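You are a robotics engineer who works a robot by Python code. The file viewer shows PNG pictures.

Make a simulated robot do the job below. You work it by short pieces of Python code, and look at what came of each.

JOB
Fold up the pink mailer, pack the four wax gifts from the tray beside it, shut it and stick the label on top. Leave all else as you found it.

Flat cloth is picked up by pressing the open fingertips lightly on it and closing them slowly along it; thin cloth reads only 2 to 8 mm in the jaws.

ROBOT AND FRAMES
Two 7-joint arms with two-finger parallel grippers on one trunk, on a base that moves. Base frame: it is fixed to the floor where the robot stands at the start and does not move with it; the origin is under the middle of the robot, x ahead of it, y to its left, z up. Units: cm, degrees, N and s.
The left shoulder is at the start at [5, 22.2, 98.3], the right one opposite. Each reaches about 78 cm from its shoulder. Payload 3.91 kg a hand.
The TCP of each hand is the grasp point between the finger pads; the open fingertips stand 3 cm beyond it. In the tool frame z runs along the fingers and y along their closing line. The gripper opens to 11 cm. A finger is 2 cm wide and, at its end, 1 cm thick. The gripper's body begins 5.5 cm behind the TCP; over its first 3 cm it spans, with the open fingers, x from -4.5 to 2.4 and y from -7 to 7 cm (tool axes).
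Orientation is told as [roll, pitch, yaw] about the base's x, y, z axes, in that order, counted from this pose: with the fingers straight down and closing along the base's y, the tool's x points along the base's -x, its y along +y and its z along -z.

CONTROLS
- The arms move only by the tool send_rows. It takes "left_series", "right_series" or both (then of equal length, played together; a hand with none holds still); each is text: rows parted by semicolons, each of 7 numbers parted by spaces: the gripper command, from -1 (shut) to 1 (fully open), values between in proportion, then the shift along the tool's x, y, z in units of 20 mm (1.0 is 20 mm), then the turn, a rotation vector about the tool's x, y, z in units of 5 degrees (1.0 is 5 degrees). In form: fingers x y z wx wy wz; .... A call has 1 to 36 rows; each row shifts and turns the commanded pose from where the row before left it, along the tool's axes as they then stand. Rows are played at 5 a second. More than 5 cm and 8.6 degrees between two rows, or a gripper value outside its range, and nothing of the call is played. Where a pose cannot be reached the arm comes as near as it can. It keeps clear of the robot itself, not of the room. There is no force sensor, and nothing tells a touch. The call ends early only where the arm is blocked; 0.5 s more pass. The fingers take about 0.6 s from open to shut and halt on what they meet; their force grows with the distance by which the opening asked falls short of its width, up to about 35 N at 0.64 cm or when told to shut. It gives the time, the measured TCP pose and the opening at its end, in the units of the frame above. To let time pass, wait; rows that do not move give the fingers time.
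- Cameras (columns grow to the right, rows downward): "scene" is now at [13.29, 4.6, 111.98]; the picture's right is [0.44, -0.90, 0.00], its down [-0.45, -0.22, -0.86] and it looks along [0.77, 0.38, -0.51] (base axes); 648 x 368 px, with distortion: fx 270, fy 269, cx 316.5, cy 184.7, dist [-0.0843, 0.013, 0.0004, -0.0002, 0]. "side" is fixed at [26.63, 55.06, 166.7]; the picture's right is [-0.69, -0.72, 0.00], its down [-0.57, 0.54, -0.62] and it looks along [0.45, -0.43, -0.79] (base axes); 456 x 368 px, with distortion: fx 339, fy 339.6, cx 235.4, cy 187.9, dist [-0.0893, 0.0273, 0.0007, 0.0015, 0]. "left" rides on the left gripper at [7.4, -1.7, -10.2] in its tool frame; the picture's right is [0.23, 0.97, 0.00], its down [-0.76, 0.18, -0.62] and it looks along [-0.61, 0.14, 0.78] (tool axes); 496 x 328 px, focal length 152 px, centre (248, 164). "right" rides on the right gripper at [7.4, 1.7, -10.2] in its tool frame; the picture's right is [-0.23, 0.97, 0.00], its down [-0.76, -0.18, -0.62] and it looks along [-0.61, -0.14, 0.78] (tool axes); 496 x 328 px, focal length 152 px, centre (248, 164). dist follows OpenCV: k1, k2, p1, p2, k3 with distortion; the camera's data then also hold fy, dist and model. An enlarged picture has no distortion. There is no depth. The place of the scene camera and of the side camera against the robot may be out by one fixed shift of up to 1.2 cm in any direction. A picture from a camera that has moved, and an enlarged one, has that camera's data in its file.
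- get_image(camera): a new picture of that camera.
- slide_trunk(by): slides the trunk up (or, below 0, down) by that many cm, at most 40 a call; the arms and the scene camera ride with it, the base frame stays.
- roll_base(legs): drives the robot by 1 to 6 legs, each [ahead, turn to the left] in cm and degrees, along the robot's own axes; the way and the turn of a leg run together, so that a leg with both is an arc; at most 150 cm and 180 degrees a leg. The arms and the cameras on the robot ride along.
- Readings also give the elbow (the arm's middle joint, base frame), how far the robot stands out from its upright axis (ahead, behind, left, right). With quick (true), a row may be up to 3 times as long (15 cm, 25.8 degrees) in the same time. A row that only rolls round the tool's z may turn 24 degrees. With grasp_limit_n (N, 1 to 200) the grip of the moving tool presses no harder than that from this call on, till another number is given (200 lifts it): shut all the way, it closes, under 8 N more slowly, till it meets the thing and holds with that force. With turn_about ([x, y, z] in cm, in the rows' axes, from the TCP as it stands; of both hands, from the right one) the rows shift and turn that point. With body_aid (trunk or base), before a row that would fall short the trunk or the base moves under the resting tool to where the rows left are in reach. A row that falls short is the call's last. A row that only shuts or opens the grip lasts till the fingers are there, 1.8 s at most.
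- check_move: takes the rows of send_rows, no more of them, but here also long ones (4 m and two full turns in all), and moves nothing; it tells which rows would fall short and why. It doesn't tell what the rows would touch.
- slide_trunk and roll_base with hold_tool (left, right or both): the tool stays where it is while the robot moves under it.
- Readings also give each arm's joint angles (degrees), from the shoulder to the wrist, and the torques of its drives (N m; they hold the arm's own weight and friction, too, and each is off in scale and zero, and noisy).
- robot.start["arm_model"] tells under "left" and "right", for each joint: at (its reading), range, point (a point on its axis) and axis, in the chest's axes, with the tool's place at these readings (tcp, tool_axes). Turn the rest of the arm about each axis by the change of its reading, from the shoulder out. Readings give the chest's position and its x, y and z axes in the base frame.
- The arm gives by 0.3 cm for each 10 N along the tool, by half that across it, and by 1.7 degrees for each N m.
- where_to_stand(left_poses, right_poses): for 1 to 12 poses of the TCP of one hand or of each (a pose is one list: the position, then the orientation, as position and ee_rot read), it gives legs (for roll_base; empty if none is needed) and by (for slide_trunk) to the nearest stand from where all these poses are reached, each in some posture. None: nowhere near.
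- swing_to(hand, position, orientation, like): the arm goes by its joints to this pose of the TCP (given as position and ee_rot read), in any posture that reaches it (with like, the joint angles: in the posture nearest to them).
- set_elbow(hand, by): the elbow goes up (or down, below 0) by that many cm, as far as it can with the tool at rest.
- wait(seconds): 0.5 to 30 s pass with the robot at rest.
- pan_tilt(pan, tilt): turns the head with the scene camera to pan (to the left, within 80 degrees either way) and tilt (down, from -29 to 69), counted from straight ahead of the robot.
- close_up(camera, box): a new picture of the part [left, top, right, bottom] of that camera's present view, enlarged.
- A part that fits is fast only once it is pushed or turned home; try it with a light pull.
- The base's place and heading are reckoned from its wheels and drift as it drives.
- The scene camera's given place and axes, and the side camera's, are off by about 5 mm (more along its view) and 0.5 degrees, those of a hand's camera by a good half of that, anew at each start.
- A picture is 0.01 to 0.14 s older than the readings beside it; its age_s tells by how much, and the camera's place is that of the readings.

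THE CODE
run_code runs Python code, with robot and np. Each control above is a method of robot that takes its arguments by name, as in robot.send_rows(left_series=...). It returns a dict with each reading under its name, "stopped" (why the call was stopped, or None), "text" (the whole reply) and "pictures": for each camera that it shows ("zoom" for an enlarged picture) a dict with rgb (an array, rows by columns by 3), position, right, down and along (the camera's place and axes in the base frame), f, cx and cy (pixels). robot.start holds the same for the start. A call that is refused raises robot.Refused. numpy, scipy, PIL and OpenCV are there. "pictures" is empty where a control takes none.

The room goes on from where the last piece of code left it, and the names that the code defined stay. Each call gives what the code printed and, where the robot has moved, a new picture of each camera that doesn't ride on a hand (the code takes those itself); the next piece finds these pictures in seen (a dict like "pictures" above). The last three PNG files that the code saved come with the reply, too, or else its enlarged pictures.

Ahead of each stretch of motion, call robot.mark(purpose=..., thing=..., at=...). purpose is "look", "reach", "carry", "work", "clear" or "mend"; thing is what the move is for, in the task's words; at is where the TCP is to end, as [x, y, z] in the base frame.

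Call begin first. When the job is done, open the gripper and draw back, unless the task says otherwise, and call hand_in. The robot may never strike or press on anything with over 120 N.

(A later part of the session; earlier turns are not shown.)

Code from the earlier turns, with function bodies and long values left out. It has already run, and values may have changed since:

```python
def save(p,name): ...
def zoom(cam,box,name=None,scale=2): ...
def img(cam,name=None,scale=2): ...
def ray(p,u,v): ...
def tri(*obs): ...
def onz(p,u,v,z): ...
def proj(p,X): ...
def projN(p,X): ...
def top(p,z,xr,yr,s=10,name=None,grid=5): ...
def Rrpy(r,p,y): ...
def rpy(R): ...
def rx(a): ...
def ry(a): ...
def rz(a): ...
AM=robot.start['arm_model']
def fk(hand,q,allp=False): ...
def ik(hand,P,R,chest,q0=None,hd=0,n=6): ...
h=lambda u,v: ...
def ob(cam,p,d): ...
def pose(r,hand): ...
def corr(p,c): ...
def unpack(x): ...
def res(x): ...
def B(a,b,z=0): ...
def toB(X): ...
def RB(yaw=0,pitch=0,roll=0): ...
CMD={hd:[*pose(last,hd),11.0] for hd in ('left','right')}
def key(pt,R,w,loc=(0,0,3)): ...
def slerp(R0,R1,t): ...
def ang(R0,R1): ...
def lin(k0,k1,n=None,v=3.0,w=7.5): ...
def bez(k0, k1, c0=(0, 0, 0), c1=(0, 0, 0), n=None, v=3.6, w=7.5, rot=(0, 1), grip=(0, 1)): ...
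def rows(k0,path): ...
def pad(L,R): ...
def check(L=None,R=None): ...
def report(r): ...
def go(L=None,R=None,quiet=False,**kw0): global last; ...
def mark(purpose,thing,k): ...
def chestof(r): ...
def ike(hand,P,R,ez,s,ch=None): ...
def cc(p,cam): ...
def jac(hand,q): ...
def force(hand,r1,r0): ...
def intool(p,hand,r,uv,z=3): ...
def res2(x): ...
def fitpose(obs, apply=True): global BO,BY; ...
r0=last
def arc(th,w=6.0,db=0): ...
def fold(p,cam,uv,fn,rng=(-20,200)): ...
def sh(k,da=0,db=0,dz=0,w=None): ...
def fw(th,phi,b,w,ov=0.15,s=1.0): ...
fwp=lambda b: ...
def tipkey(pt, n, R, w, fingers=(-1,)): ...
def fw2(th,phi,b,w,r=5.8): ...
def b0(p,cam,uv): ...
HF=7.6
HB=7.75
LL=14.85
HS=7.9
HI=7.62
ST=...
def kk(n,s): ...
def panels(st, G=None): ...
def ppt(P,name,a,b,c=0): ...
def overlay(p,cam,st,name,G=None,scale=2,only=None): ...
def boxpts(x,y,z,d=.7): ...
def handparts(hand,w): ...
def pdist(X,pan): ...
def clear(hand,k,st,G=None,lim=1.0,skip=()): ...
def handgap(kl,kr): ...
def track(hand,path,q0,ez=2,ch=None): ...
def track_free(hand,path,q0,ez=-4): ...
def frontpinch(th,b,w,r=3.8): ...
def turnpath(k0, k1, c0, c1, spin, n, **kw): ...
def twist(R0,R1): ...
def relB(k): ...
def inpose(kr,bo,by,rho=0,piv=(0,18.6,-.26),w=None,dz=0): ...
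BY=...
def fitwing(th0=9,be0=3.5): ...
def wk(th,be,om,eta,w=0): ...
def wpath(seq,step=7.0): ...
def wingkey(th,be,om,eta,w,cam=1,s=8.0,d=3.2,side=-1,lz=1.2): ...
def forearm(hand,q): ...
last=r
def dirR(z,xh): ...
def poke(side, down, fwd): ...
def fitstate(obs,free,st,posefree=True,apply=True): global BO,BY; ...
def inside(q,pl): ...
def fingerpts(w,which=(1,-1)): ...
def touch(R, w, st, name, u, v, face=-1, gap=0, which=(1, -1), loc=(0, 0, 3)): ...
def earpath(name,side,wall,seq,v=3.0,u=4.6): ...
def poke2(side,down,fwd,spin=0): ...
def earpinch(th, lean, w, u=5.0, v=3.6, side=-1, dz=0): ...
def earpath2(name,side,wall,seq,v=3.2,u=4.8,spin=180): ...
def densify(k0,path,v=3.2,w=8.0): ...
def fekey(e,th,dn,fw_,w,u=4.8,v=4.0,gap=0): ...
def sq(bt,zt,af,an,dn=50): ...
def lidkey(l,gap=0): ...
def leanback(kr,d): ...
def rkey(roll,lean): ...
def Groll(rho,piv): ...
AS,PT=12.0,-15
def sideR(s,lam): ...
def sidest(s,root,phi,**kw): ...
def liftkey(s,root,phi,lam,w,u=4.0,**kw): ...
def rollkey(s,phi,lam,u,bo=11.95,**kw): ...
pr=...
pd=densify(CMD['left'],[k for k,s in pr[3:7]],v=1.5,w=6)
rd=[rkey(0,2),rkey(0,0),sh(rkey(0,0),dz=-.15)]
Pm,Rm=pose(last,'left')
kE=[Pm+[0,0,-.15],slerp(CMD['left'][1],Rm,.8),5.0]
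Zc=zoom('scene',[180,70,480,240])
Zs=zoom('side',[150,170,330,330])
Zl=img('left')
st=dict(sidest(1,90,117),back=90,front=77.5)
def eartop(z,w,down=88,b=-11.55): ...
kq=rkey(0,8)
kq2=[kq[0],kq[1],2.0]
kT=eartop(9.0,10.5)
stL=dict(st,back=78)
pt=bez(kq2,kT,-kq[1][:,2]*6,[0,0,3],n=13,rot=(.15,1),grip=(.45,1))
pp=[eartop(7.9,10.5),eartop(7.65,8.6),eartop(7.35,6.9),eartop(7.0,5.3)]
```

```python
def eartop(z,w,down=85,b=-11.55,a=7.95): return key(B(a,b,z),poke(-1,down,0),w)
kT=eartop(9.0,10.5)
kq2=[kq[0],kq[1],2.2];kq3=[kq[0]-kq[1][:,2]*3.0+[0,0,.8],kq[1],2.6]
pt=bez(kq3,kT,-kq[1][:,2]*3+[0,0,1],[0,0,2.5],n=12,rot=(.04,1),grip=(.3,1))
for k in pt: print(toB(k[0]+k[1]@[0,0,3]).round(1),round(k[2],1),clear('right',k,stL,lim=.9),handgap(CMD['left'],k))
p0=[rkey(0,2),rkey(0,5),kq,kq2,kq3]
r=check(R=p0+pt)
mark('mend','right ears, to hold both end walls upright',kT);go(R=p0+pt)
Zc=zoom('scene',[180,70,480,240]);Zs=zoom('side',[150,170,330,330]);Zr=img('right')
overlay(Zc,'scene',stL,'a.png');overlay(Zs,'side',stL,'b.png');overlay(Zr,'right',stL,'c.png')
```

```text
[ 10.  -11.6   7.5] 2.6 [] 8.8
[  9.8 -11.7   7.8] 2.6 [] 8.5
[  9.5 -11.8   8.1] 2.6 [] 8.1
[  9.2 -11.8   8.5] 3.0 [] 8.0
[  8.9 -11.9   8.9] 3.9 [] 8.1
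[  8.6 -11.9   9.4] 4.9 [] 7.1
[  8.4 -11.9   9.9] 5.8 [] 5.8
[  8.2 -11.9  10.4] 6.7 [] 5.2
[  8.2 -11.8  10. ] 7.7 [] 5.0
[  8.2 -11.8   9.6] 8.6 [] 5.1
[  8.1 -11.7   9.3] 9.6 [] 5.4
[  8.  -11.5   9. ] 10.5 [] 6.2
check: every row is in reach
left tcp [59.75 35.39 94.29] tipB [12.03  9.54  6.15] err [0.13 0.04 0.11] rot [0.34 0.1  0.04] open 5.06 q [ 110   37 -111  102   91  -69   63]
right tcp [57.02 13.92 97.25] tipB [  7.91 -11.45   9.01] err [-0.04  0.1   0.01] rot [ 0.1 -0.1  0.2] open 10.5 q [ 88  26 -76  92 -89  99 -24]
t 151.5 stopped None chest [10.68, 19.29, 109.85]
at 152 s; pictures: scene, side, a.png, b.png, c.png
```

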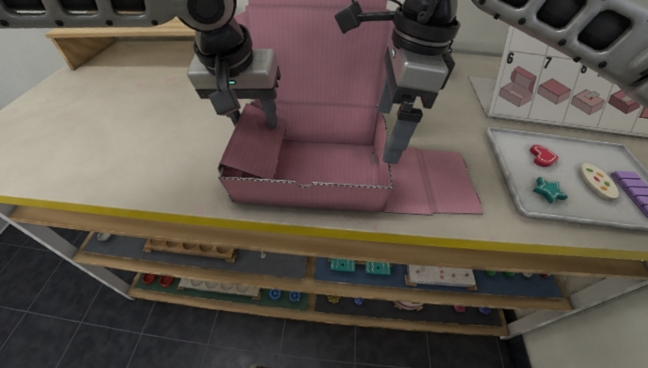

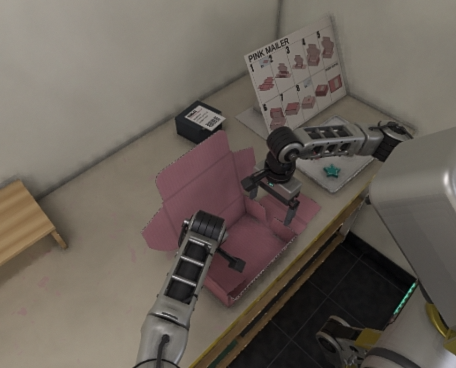

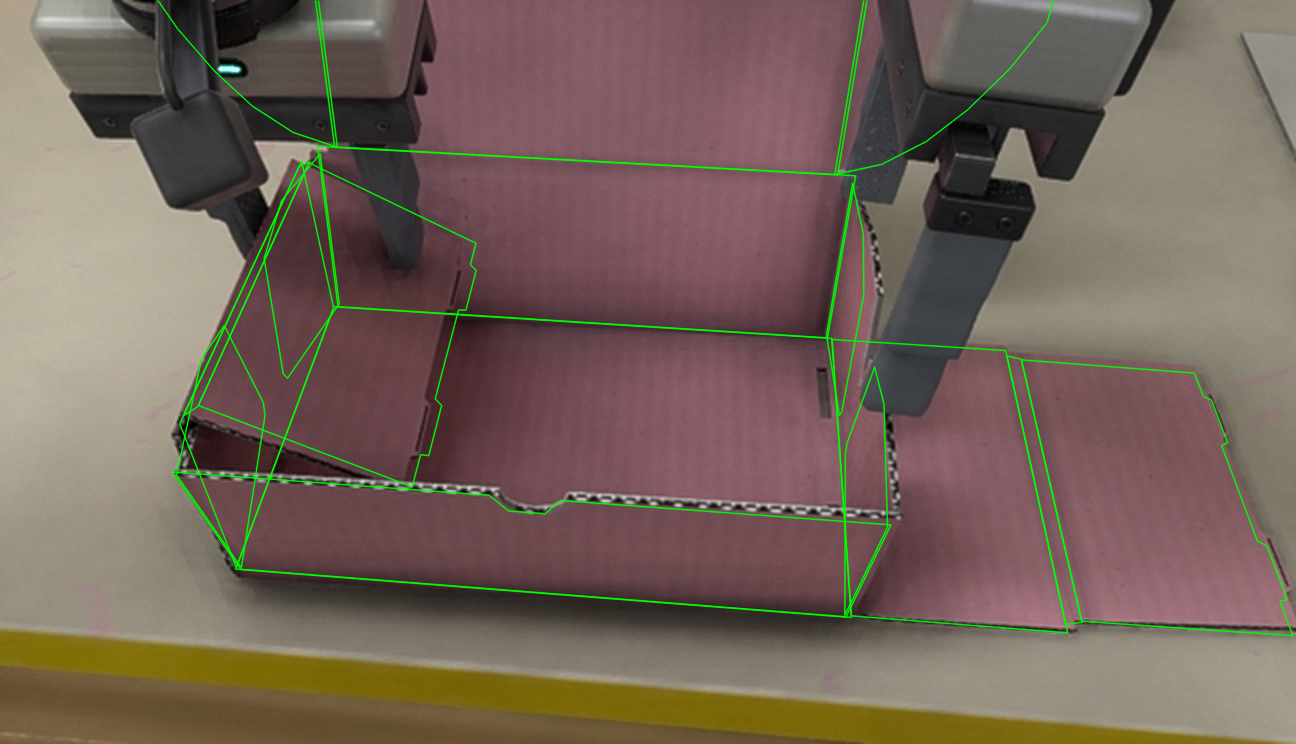

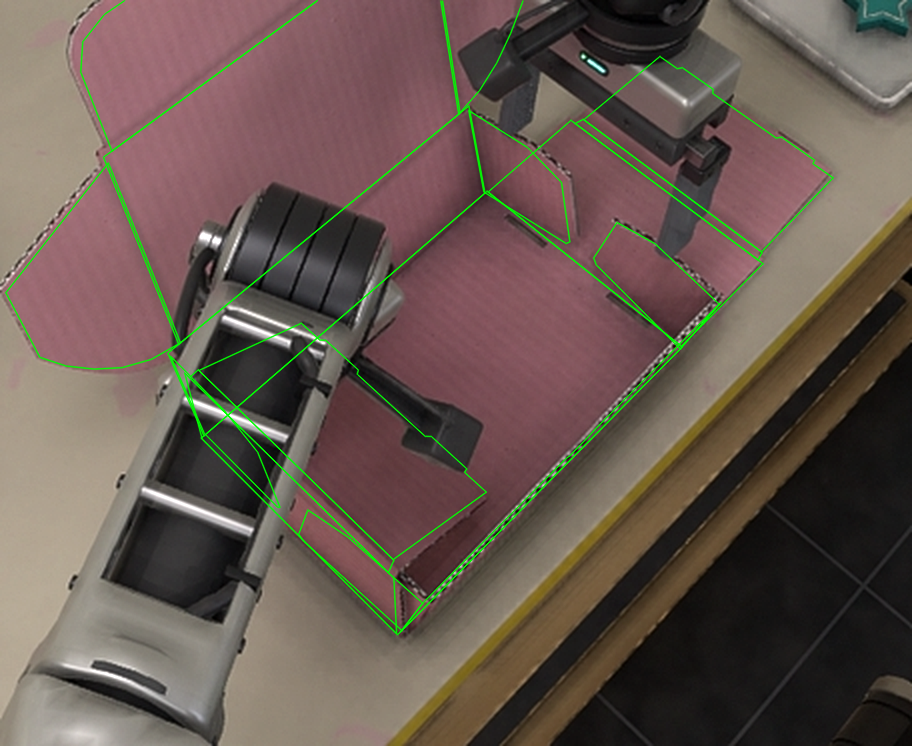

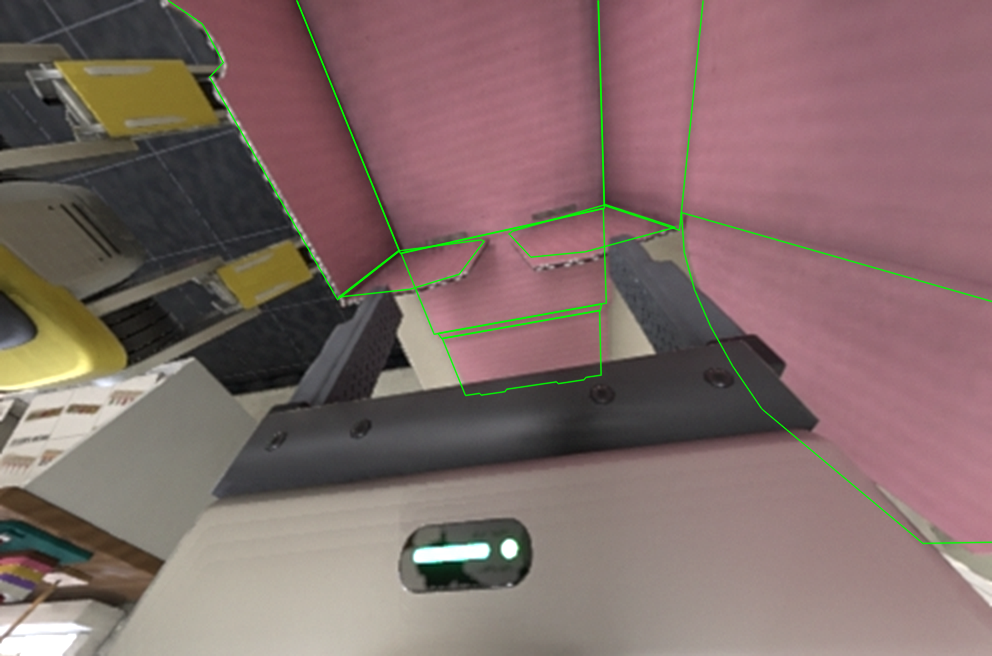

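```python
pp=[eartop(z,w,b=-11.85,a=8.0) for z,w in ((8.2,10.5),(7.85,10.1),(7.65,8.6),(7.38,7.0),(7.15,5.8),(7.0,5.2))]
mark('mend','right ears, to hold both end walls upright',pp[-1]);go(R=pp)
Zc=zoom('scene',[180,70,480,240]);Zs=zoom('side',[150,170,330,330]);Zr=img('right')
st=dict(sidest(1,90,117),back=90,front=90)
overlay(Zc,'scene',st,'a.png');overlay(Zs,'side',st,'b.png');overlay(Zr,'right',st,'c.png')
```

```text
left tcp [59.73 35.4  94.27] tipB [12.01  9.55  6.13] err [0.11 0.05 0.09] rot [0.34 0.1  0.04] open 5.06 q [ 110   37 -111  102   91  -69   63]
right tcp [57.22 13.66 95.79] tipB [  8.12 -11.7    7.55] err [0.1  0.13 0.55] rot [ 0.31 -0.39  0.08] open 5.13 q [ 87  27 -77  93 -91  97 -24]
t 153.1 stopped None chest [10.63, 19.29, 109.86]
at 153 s; pictures: scene, side, a.png, b.png, c.png
```

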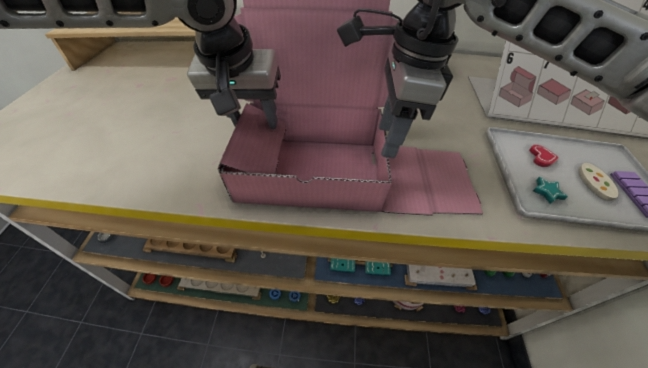

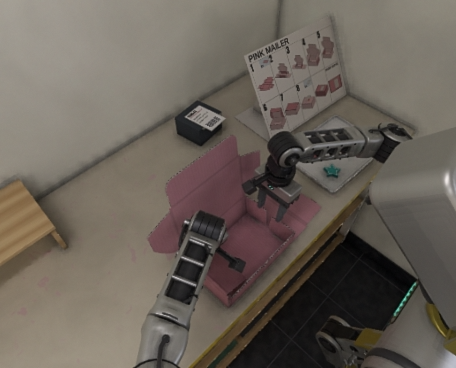

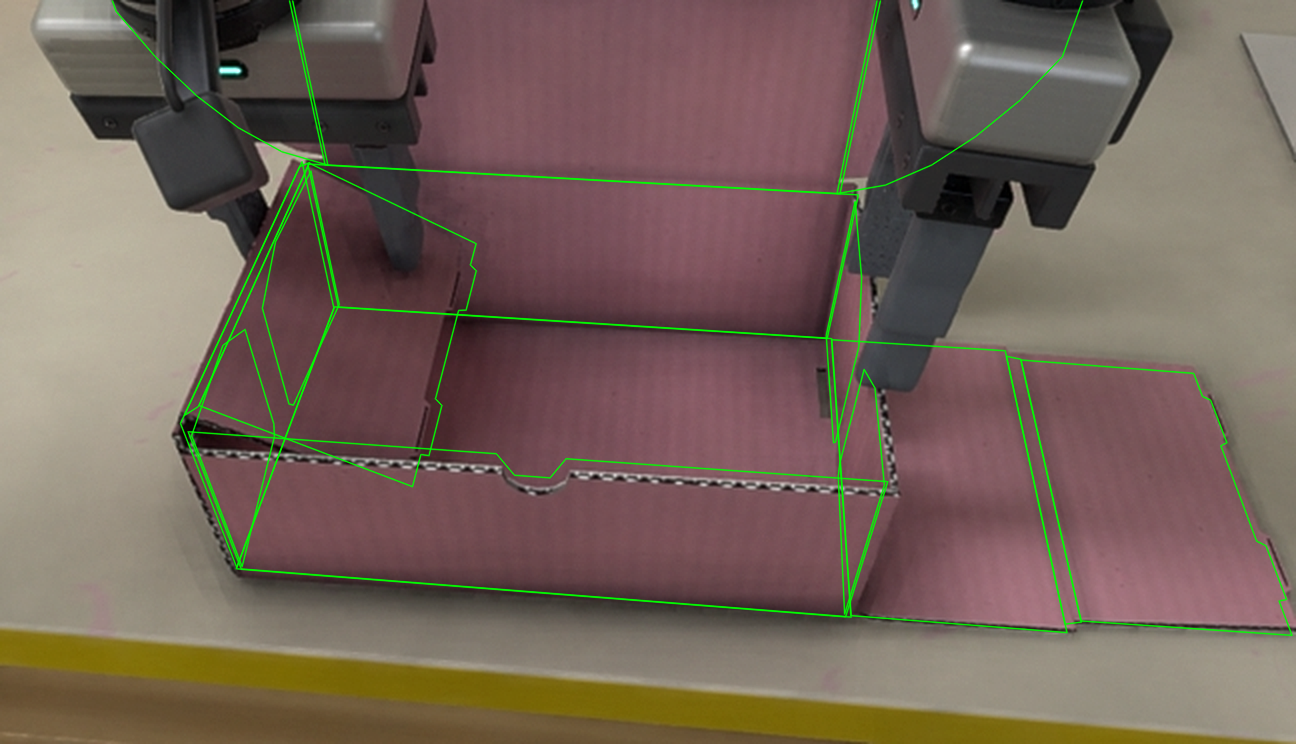

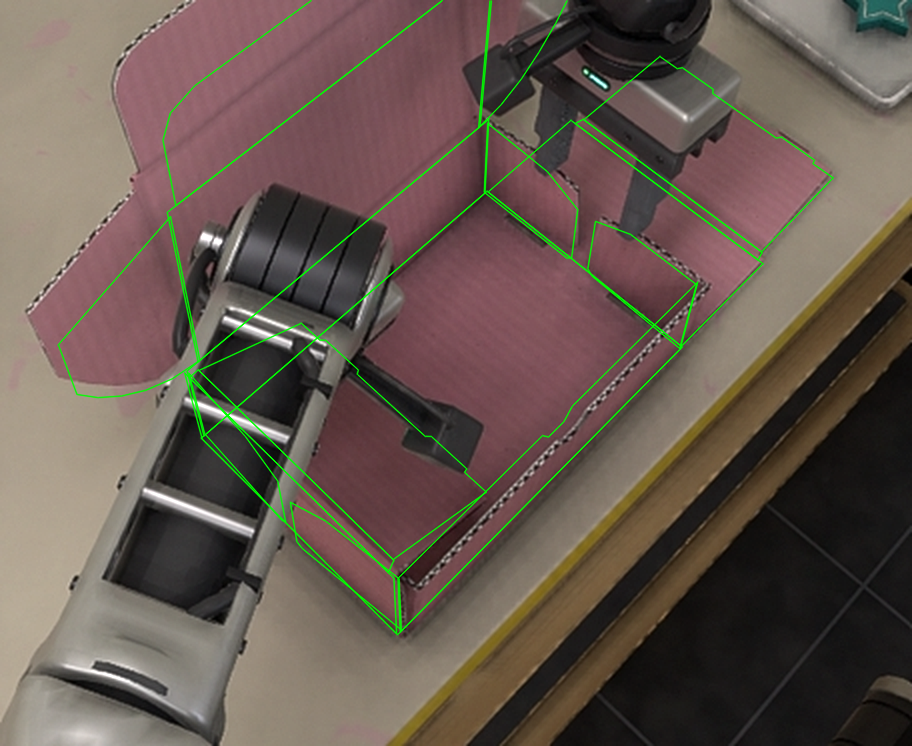

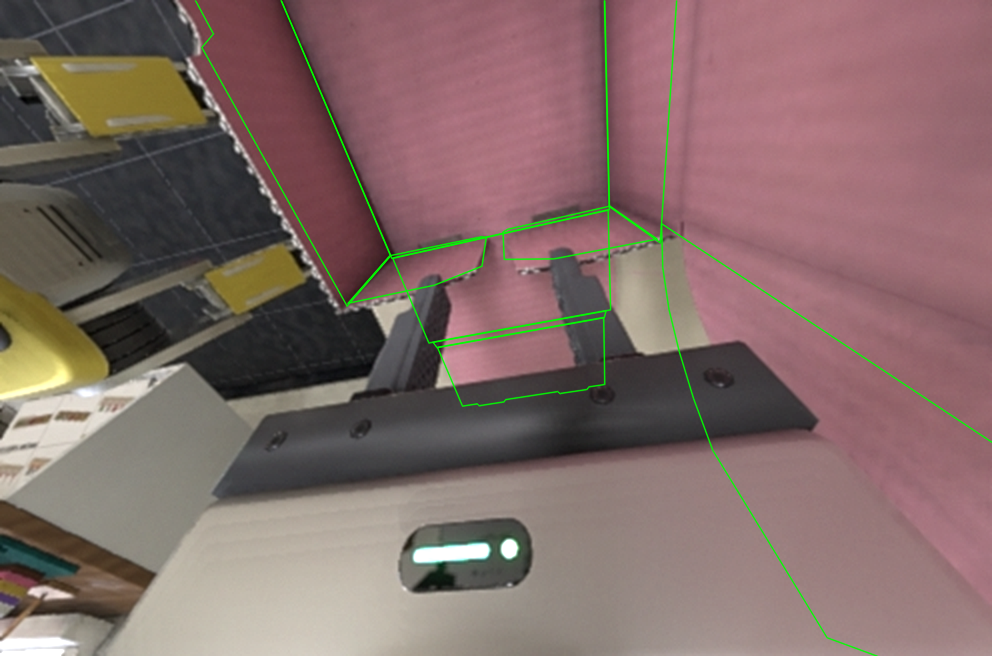

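```python
pp2=[eartop(z,w,b=-11.8,a=7.95) for z,w in ((7.0,4.7),(6.95,4.2),(6.85,3.7))]
mark('mend','right ears, to hold both end walls upright',pp2[-1]);go(R=pp2)
Zc=zoom('scene',[180,70,480,240]);Zs=zoom('side',[150,170,330,330]);Zr=img('right')
overlay(Zc,'scene',st,'a.png');overlay(Zs,'side',st,'b.png');overlay(Zr,'right',st,'c.png')
```

```text
left tcp [59.73 35.39 94.27] tipB [12.01  9.54  6.13] err [0.11 0.04 0.09] rot [0.34 0.1  0.04] open 5.06 q [ 110   37 -111  102   91  -69   63]
right tcp [56.95 13.72 95.39] tipB [  7.84 -11.66   7.15] err [-0.12  0.15  0.3 ] rot [-0.09 -0.2   0.1 ] open 3.61 q [ 86  26 -77  92 -91  97 -24]
t 154.1 stopped None chest [10.66, 19.29, 109.85]
at 154 s; pictures: scene, side, a.png, b.png, c.png
```

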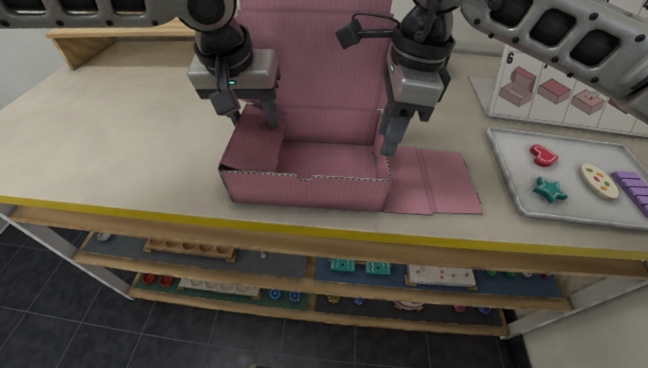

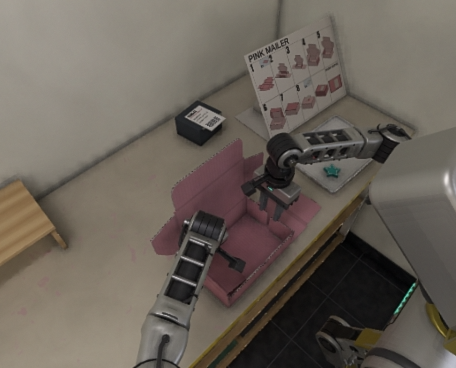

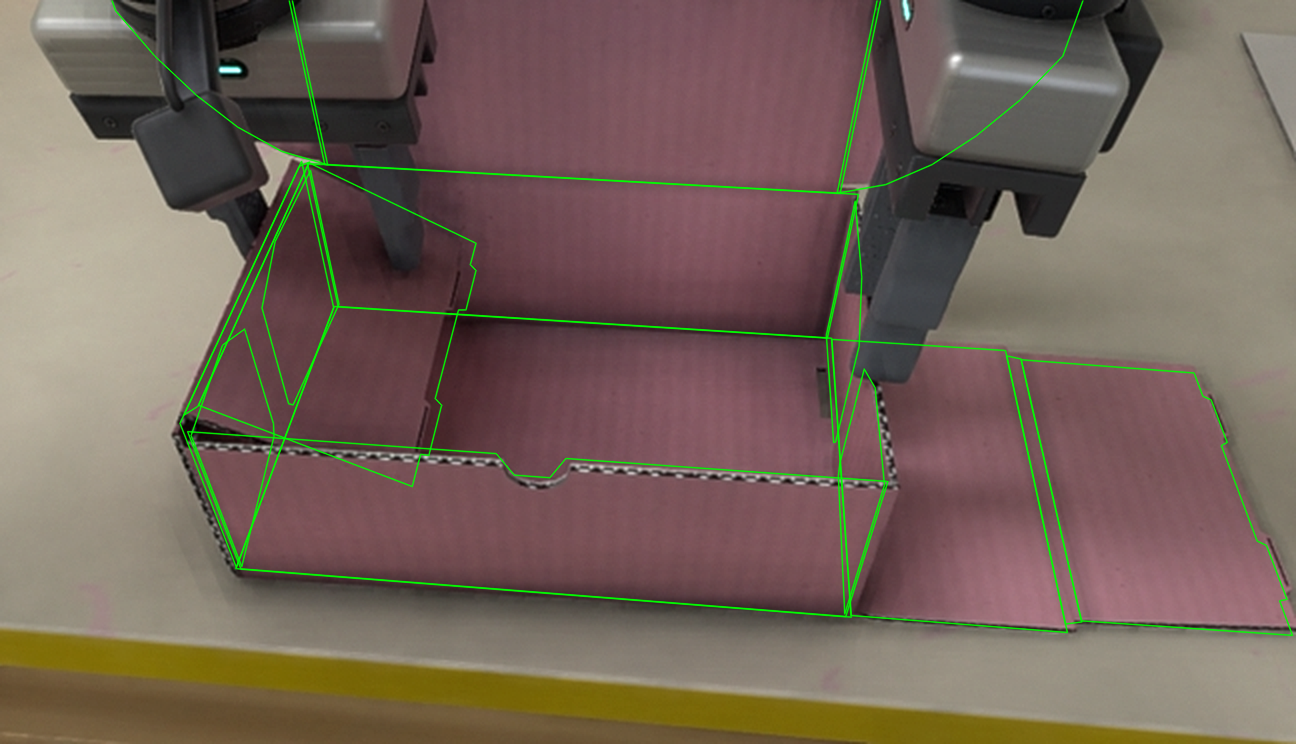

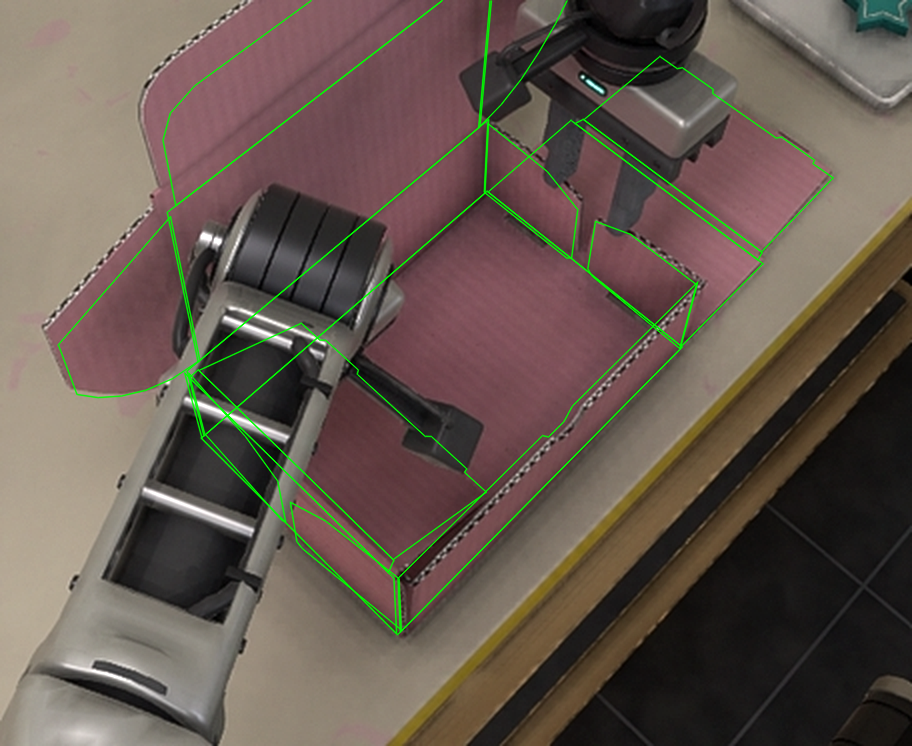

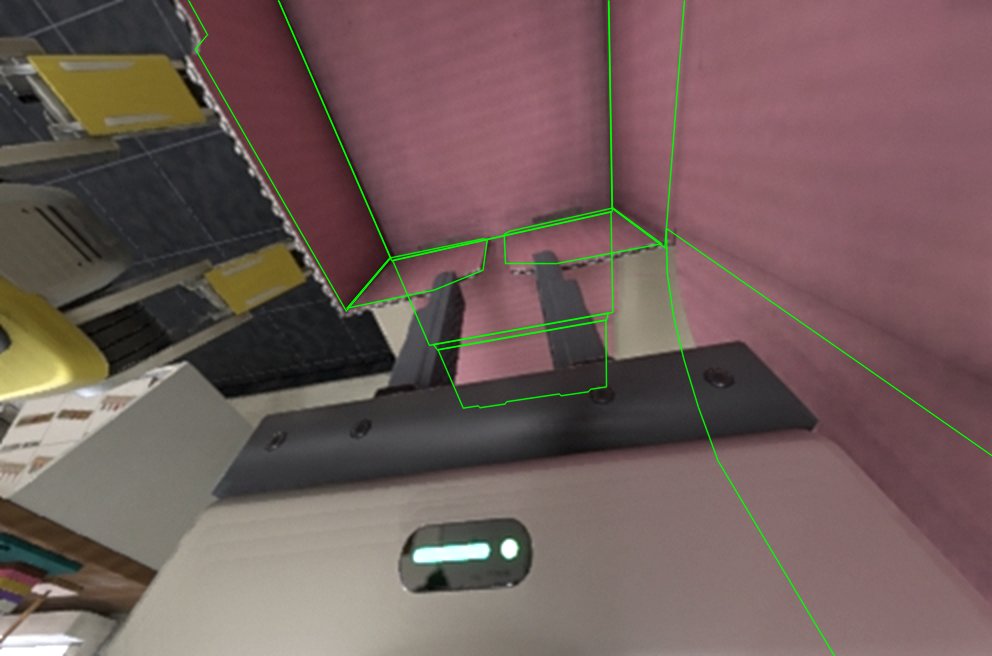

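```python
ST.update(front=87,back=87,be_1=86,fe_1=88,be1=90,fe1=90)
obs=[(Zc,'scene',('sb_1',HI,14.9,.13),(1197,368)),(Zc,'scene',('root_1',HS,.07,.13),(1072,627)),(Zc,'scene',('root_1',HS,15.62,.13),(1008,347)),(Zs,'side',('sb_1',HI,14.9,.13),(660,54)),(Zs,'side',('sb_1',HI,.74,.13),(833,174)),
(Zc,'scene',('front',0,11.6,-.13),(238,577)),(Zc,'scene',('front',0,-11.6,-.13),(851,616)),(Zc,'scene',('front',HF,-11.55,0),(896,486)),(Zc,'scene',('front',HF,11.55,0),(189,444)),(Zs,'side',('front',HF,-11.55,0),(703,285)),(Zs,'side',('front',HF,11.55,0),(410,582)),
(Zr,'right',('front',HF,-11.55,0),(343,314)),(Zr,'right',('back',HB,-11.55,0),(673,244)),(Zc,'scene',('back',HB,-11.55,0),(858,188)),(Zs,'side',('wing1',6.98,11.65,0),(44,327)),(Zs,'side',('lid',LL,10.8,0),(153,196))]
fitstate(obs,['front','back','lid'],ST)
def guarded(hand,keys,lim=.9,**kw):
    for k in keys:
        r=go(**{'L' if hand=='left' else 'R':[k]},quiet=True,**kw);P,R=pose(r,hand);e=rz(-BY)@(P-k[0])
        print(toB(P+R@[0,0,3]).round(2),'err',e.round(2),'open',r[hand+'_opening'],round(k[2],2))
        if np.linalg.norm(e)>lim: print('resistance');return False
    return True
pr2=[rollkey(1,ph,lam,u,bo=11.97)[0] for ph,lam,u in ((128,2,5.3),(141,1,5.3))]
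for k in [CMD['left']]+pr2: print(toB(k[0]+k[1]@[0,0,3]).round(2),k[2])
mark('work','left side wall of the mailer',pr2[-1]);guarded('left',pr2)
Zc=zoom('scene',[180,70,480,240]);Zs=zoom('side',[150,170,330,330]);Zr=img('right');Zl=img('left')
st=sidest(1,90,141)
overlay(Zc,'scene',st,'a.png');overlay(Zs,'side',st,'b.png');overlay(Zl,'left',st,'c.png')
```

```text
pose [48.69 25.21  2.12] {'front': 87.8, 'back': 86.9, 'lid': 1.2} res [-0.9  0.1  0.5  0.9 -0.7 -0.1 -0.8 -0.5 -0.1 -0.4  1.8 -0.5  0.6  1.8 -0.8  1.2 -0.5 -0.7  0.3 -1.2 -1.1  0.2 -0.2  0.3  0.5  1.   0.2  0.2  0.8  1.6 -1.5
 -0.3]
[12.1   9.57  6.04] 5.0
[11.97  9.46  5.05] 5.0368135853595
[11.97  9.85  4.16] 4.2415107746658975
[11.96  9.45  5.3 ] err [0.   0.01 0.25] open 5.06 5.04
[11.98  9.88  4.26] err [0.01 0.03 0.1 ] open 4.31 4.24
at 156 s; pictures: scene, side, a.png, b.png, c.png
```

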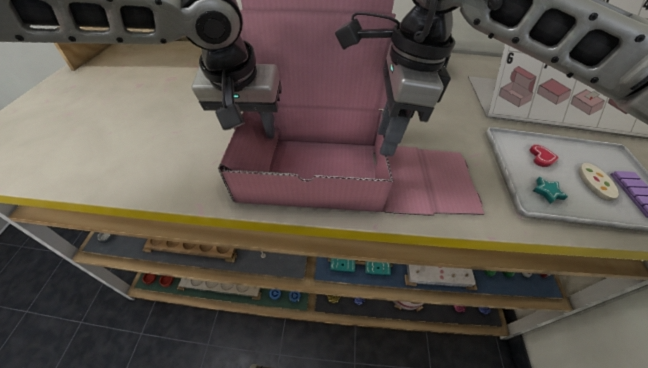

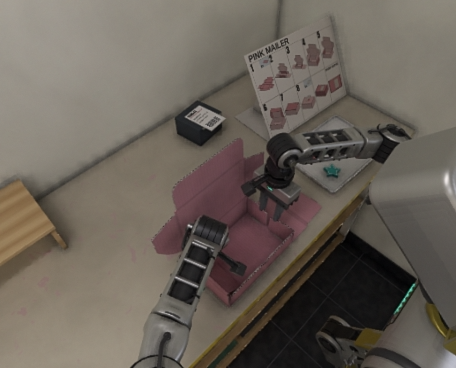

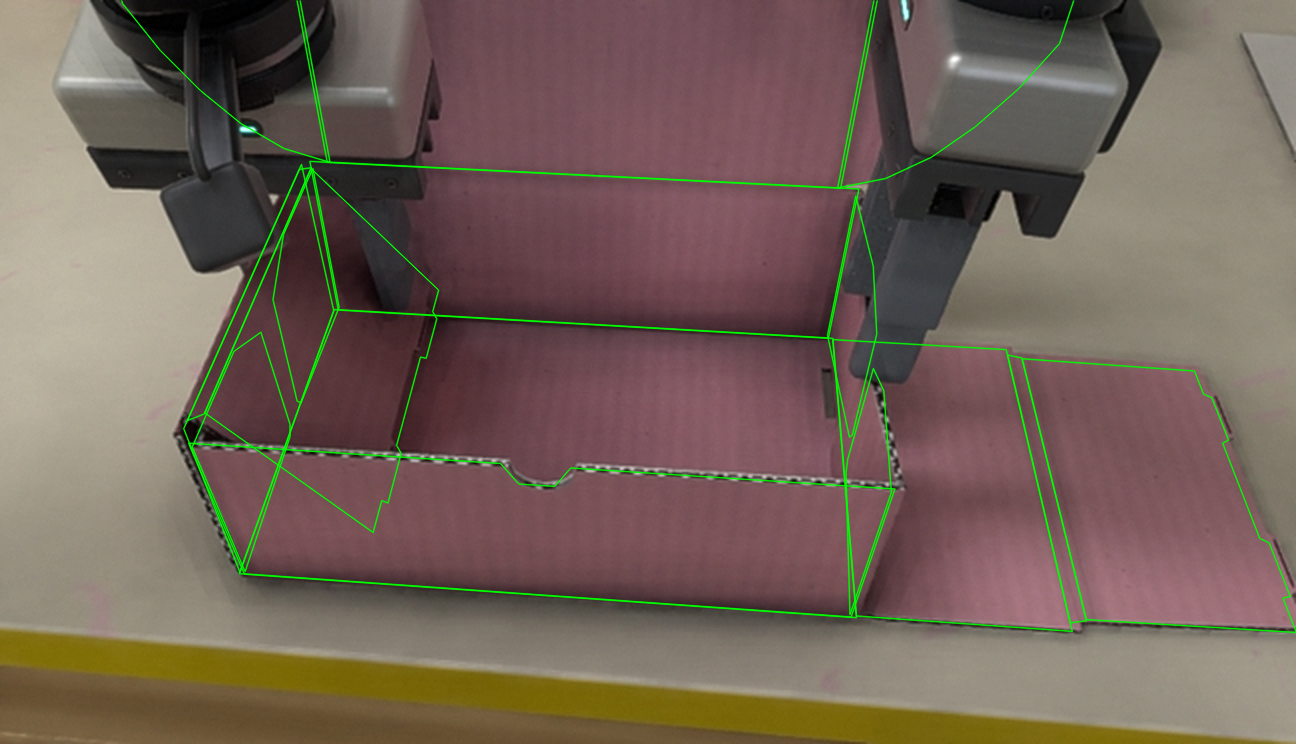

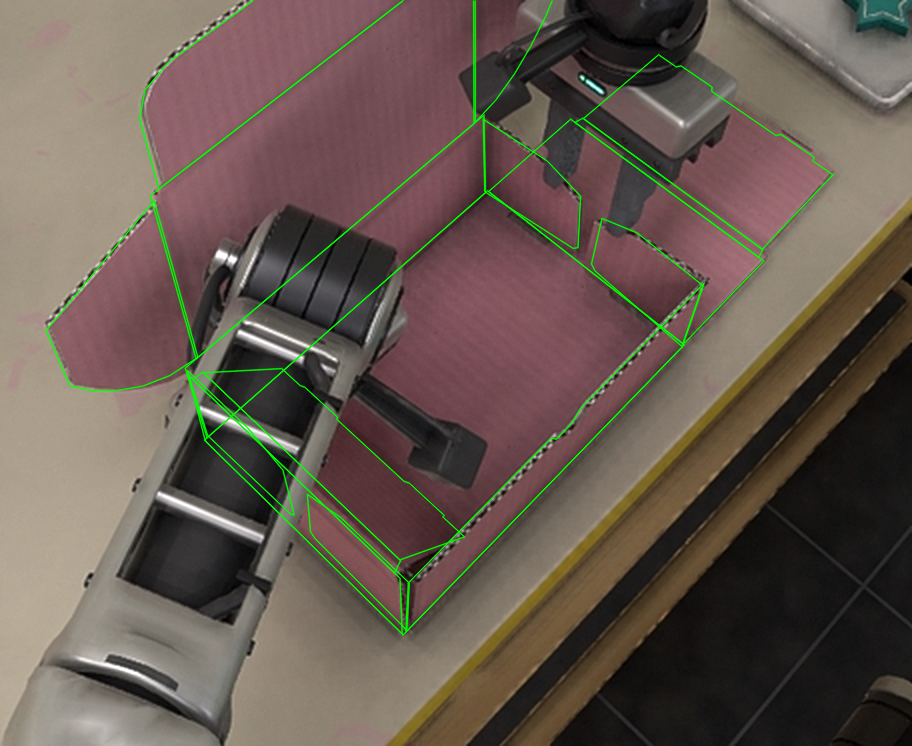

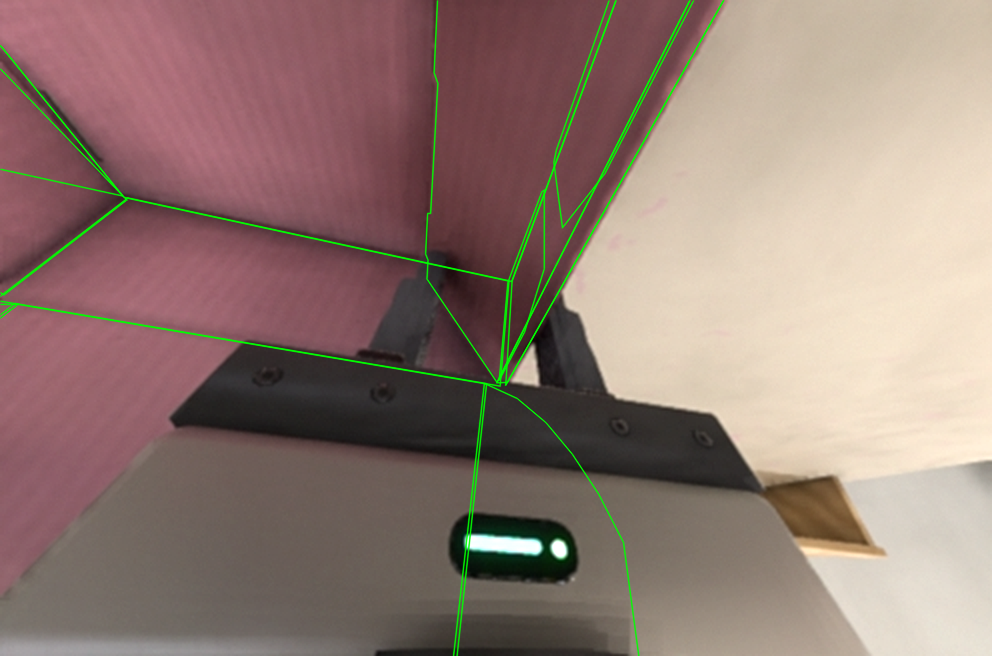

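```python
def dwkey(s,z,w,bo=11.9,lam=0,a=None): return key(B(AS if a is None else a,s*(bo-w/2),z),sideR(s,lam),w)
mark('work','left inner wall, pressed out against the ears',dwkey(1,3.0,.9))
ok=guarded('left',[dwkey(1,3.45,3.3,11.95),dwkey(1,3.05,2.2,11.92)])
if ok:
    k1=dwkey(1,3.1,1.4,11.9);k2=dwkey(1,3.1,.88,11.88);k2[2]=0
    go(L=[k1,k2,k2])
Zc=zoom('scene',[200,110,320,210],'a.png');Zr=img('right','b.png');Zl=img('left','c.png')
```

```text
[11.93 10.3   3.61] err [-0.08 -0.01  0.16] open 3.3 3.3
[11.97 10.77  3.11] err [-0.04 -0.05  0.06] open 2.21 2.2
left tcp [59.48 37.15 91.28] tipB [12.01 11.54  3.13] err [0.   0.09 0.03] rot [ 0.1 -0.1  0.1] open 0.83 q [ 107   38 -113  102   87  -68   64]
right tcp [56.94 13.77 95.39] tipB [  7.83 -11.48   7.15] err [-0.12  0.2   0.3 ] rot [ 0.  -0.1  0.1] open 3.62 q [ 86  26 -77  92 -91  97 -24]
t 158.2 stopped None chest [10.67, 19.28, 109.85]
at 159 s; pictures: scene, side, a.png, b.png, c.png
```

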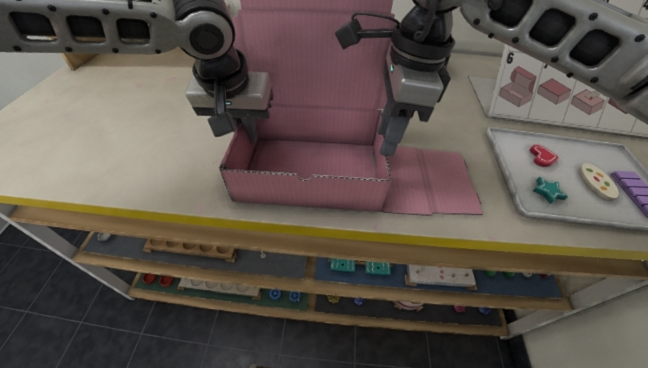

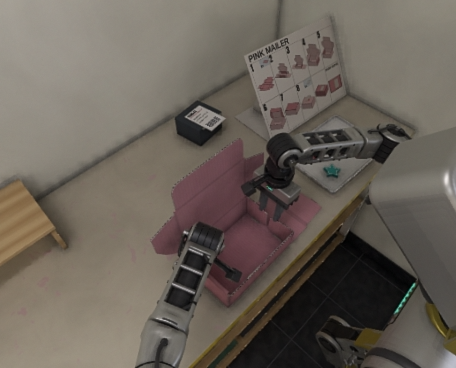

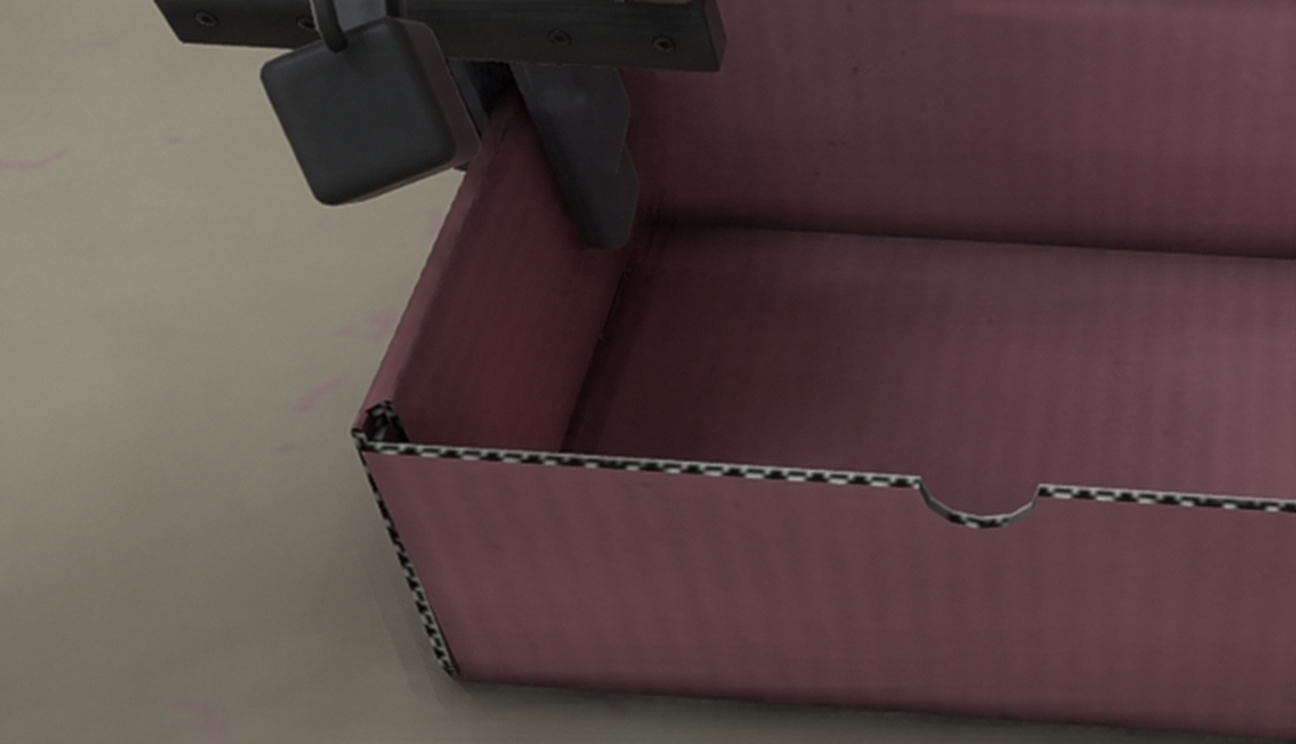

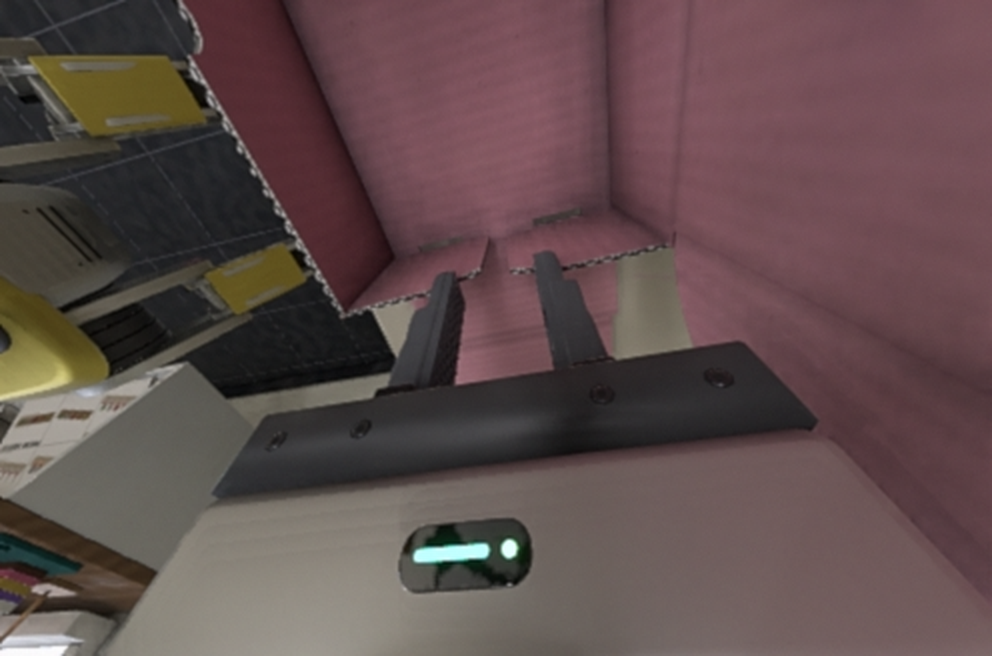

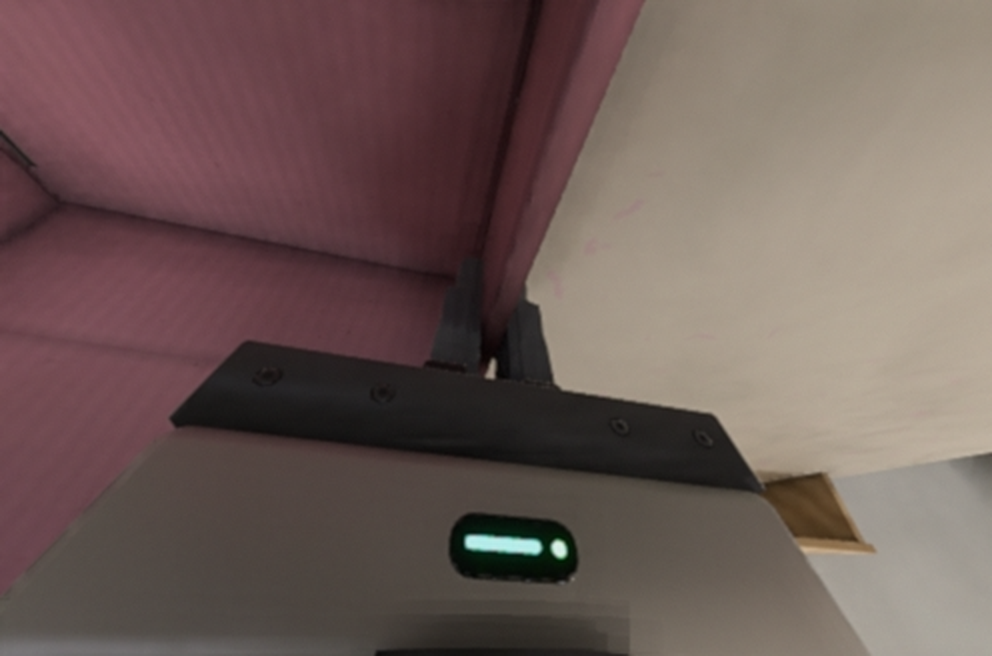

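```python
Za=zoom('scene',[222,150,262,185],'a.png');Zb=zoom('scene',[232,128,272,163],'b.png');Zs=zoom('side',[210,275,245,305],'c.png')
print(last['text'][:1500])
```

```text
t: 158.2
left_position: [59.48, 37.15, 91.28]
left_ee_rot: [0.1, -15.1, 2.2]
left_opening: 0.83
left_joint angles: [107.3, 38.3, -113.1, 102.3, 87.0, -68.5, 64.5]
left_joint torques: [13.34, -0.33, 5.27, -1.71, -0.49, -0.27, -0.06]
left_elbow: [37.83, 59.5, 116.42]
right_position: [56.94, 13.77, 95.39]
right_ee_rot: [0.1, 5.0, -88.3]
right_opening: 3.62
right_joint angles: [86.5, 26.4, -76.9, 92.3, -90.8, 97.0, -24.2]
right_joint torques: [11.91, -1.03, 4.23, -0.94, -0.03, 0.14, -0.03]
right_elbow: [44.04, -13.33, 108.7]
left joints allow a turn about the tool's z of: [230.0, -100.0]
trunk travel left (down, up): [-34.1, 14.2]
robot x, y, heading: [10.53, 19.44, 1.7]
stands out: [52.1, 29.3, 46.2, 40.3]
chest position: [10.67, 19.28, 109.85]
chest axes: [[0.9995, 0.033, 0.0003], [-0.033, 0.9995, 0.0001], [-0.0003, -0.0001, 1.0]]
head pan, tilt: [5.0, 50.0]
at 159 s; pictures: a.png, b.png, c.png
```

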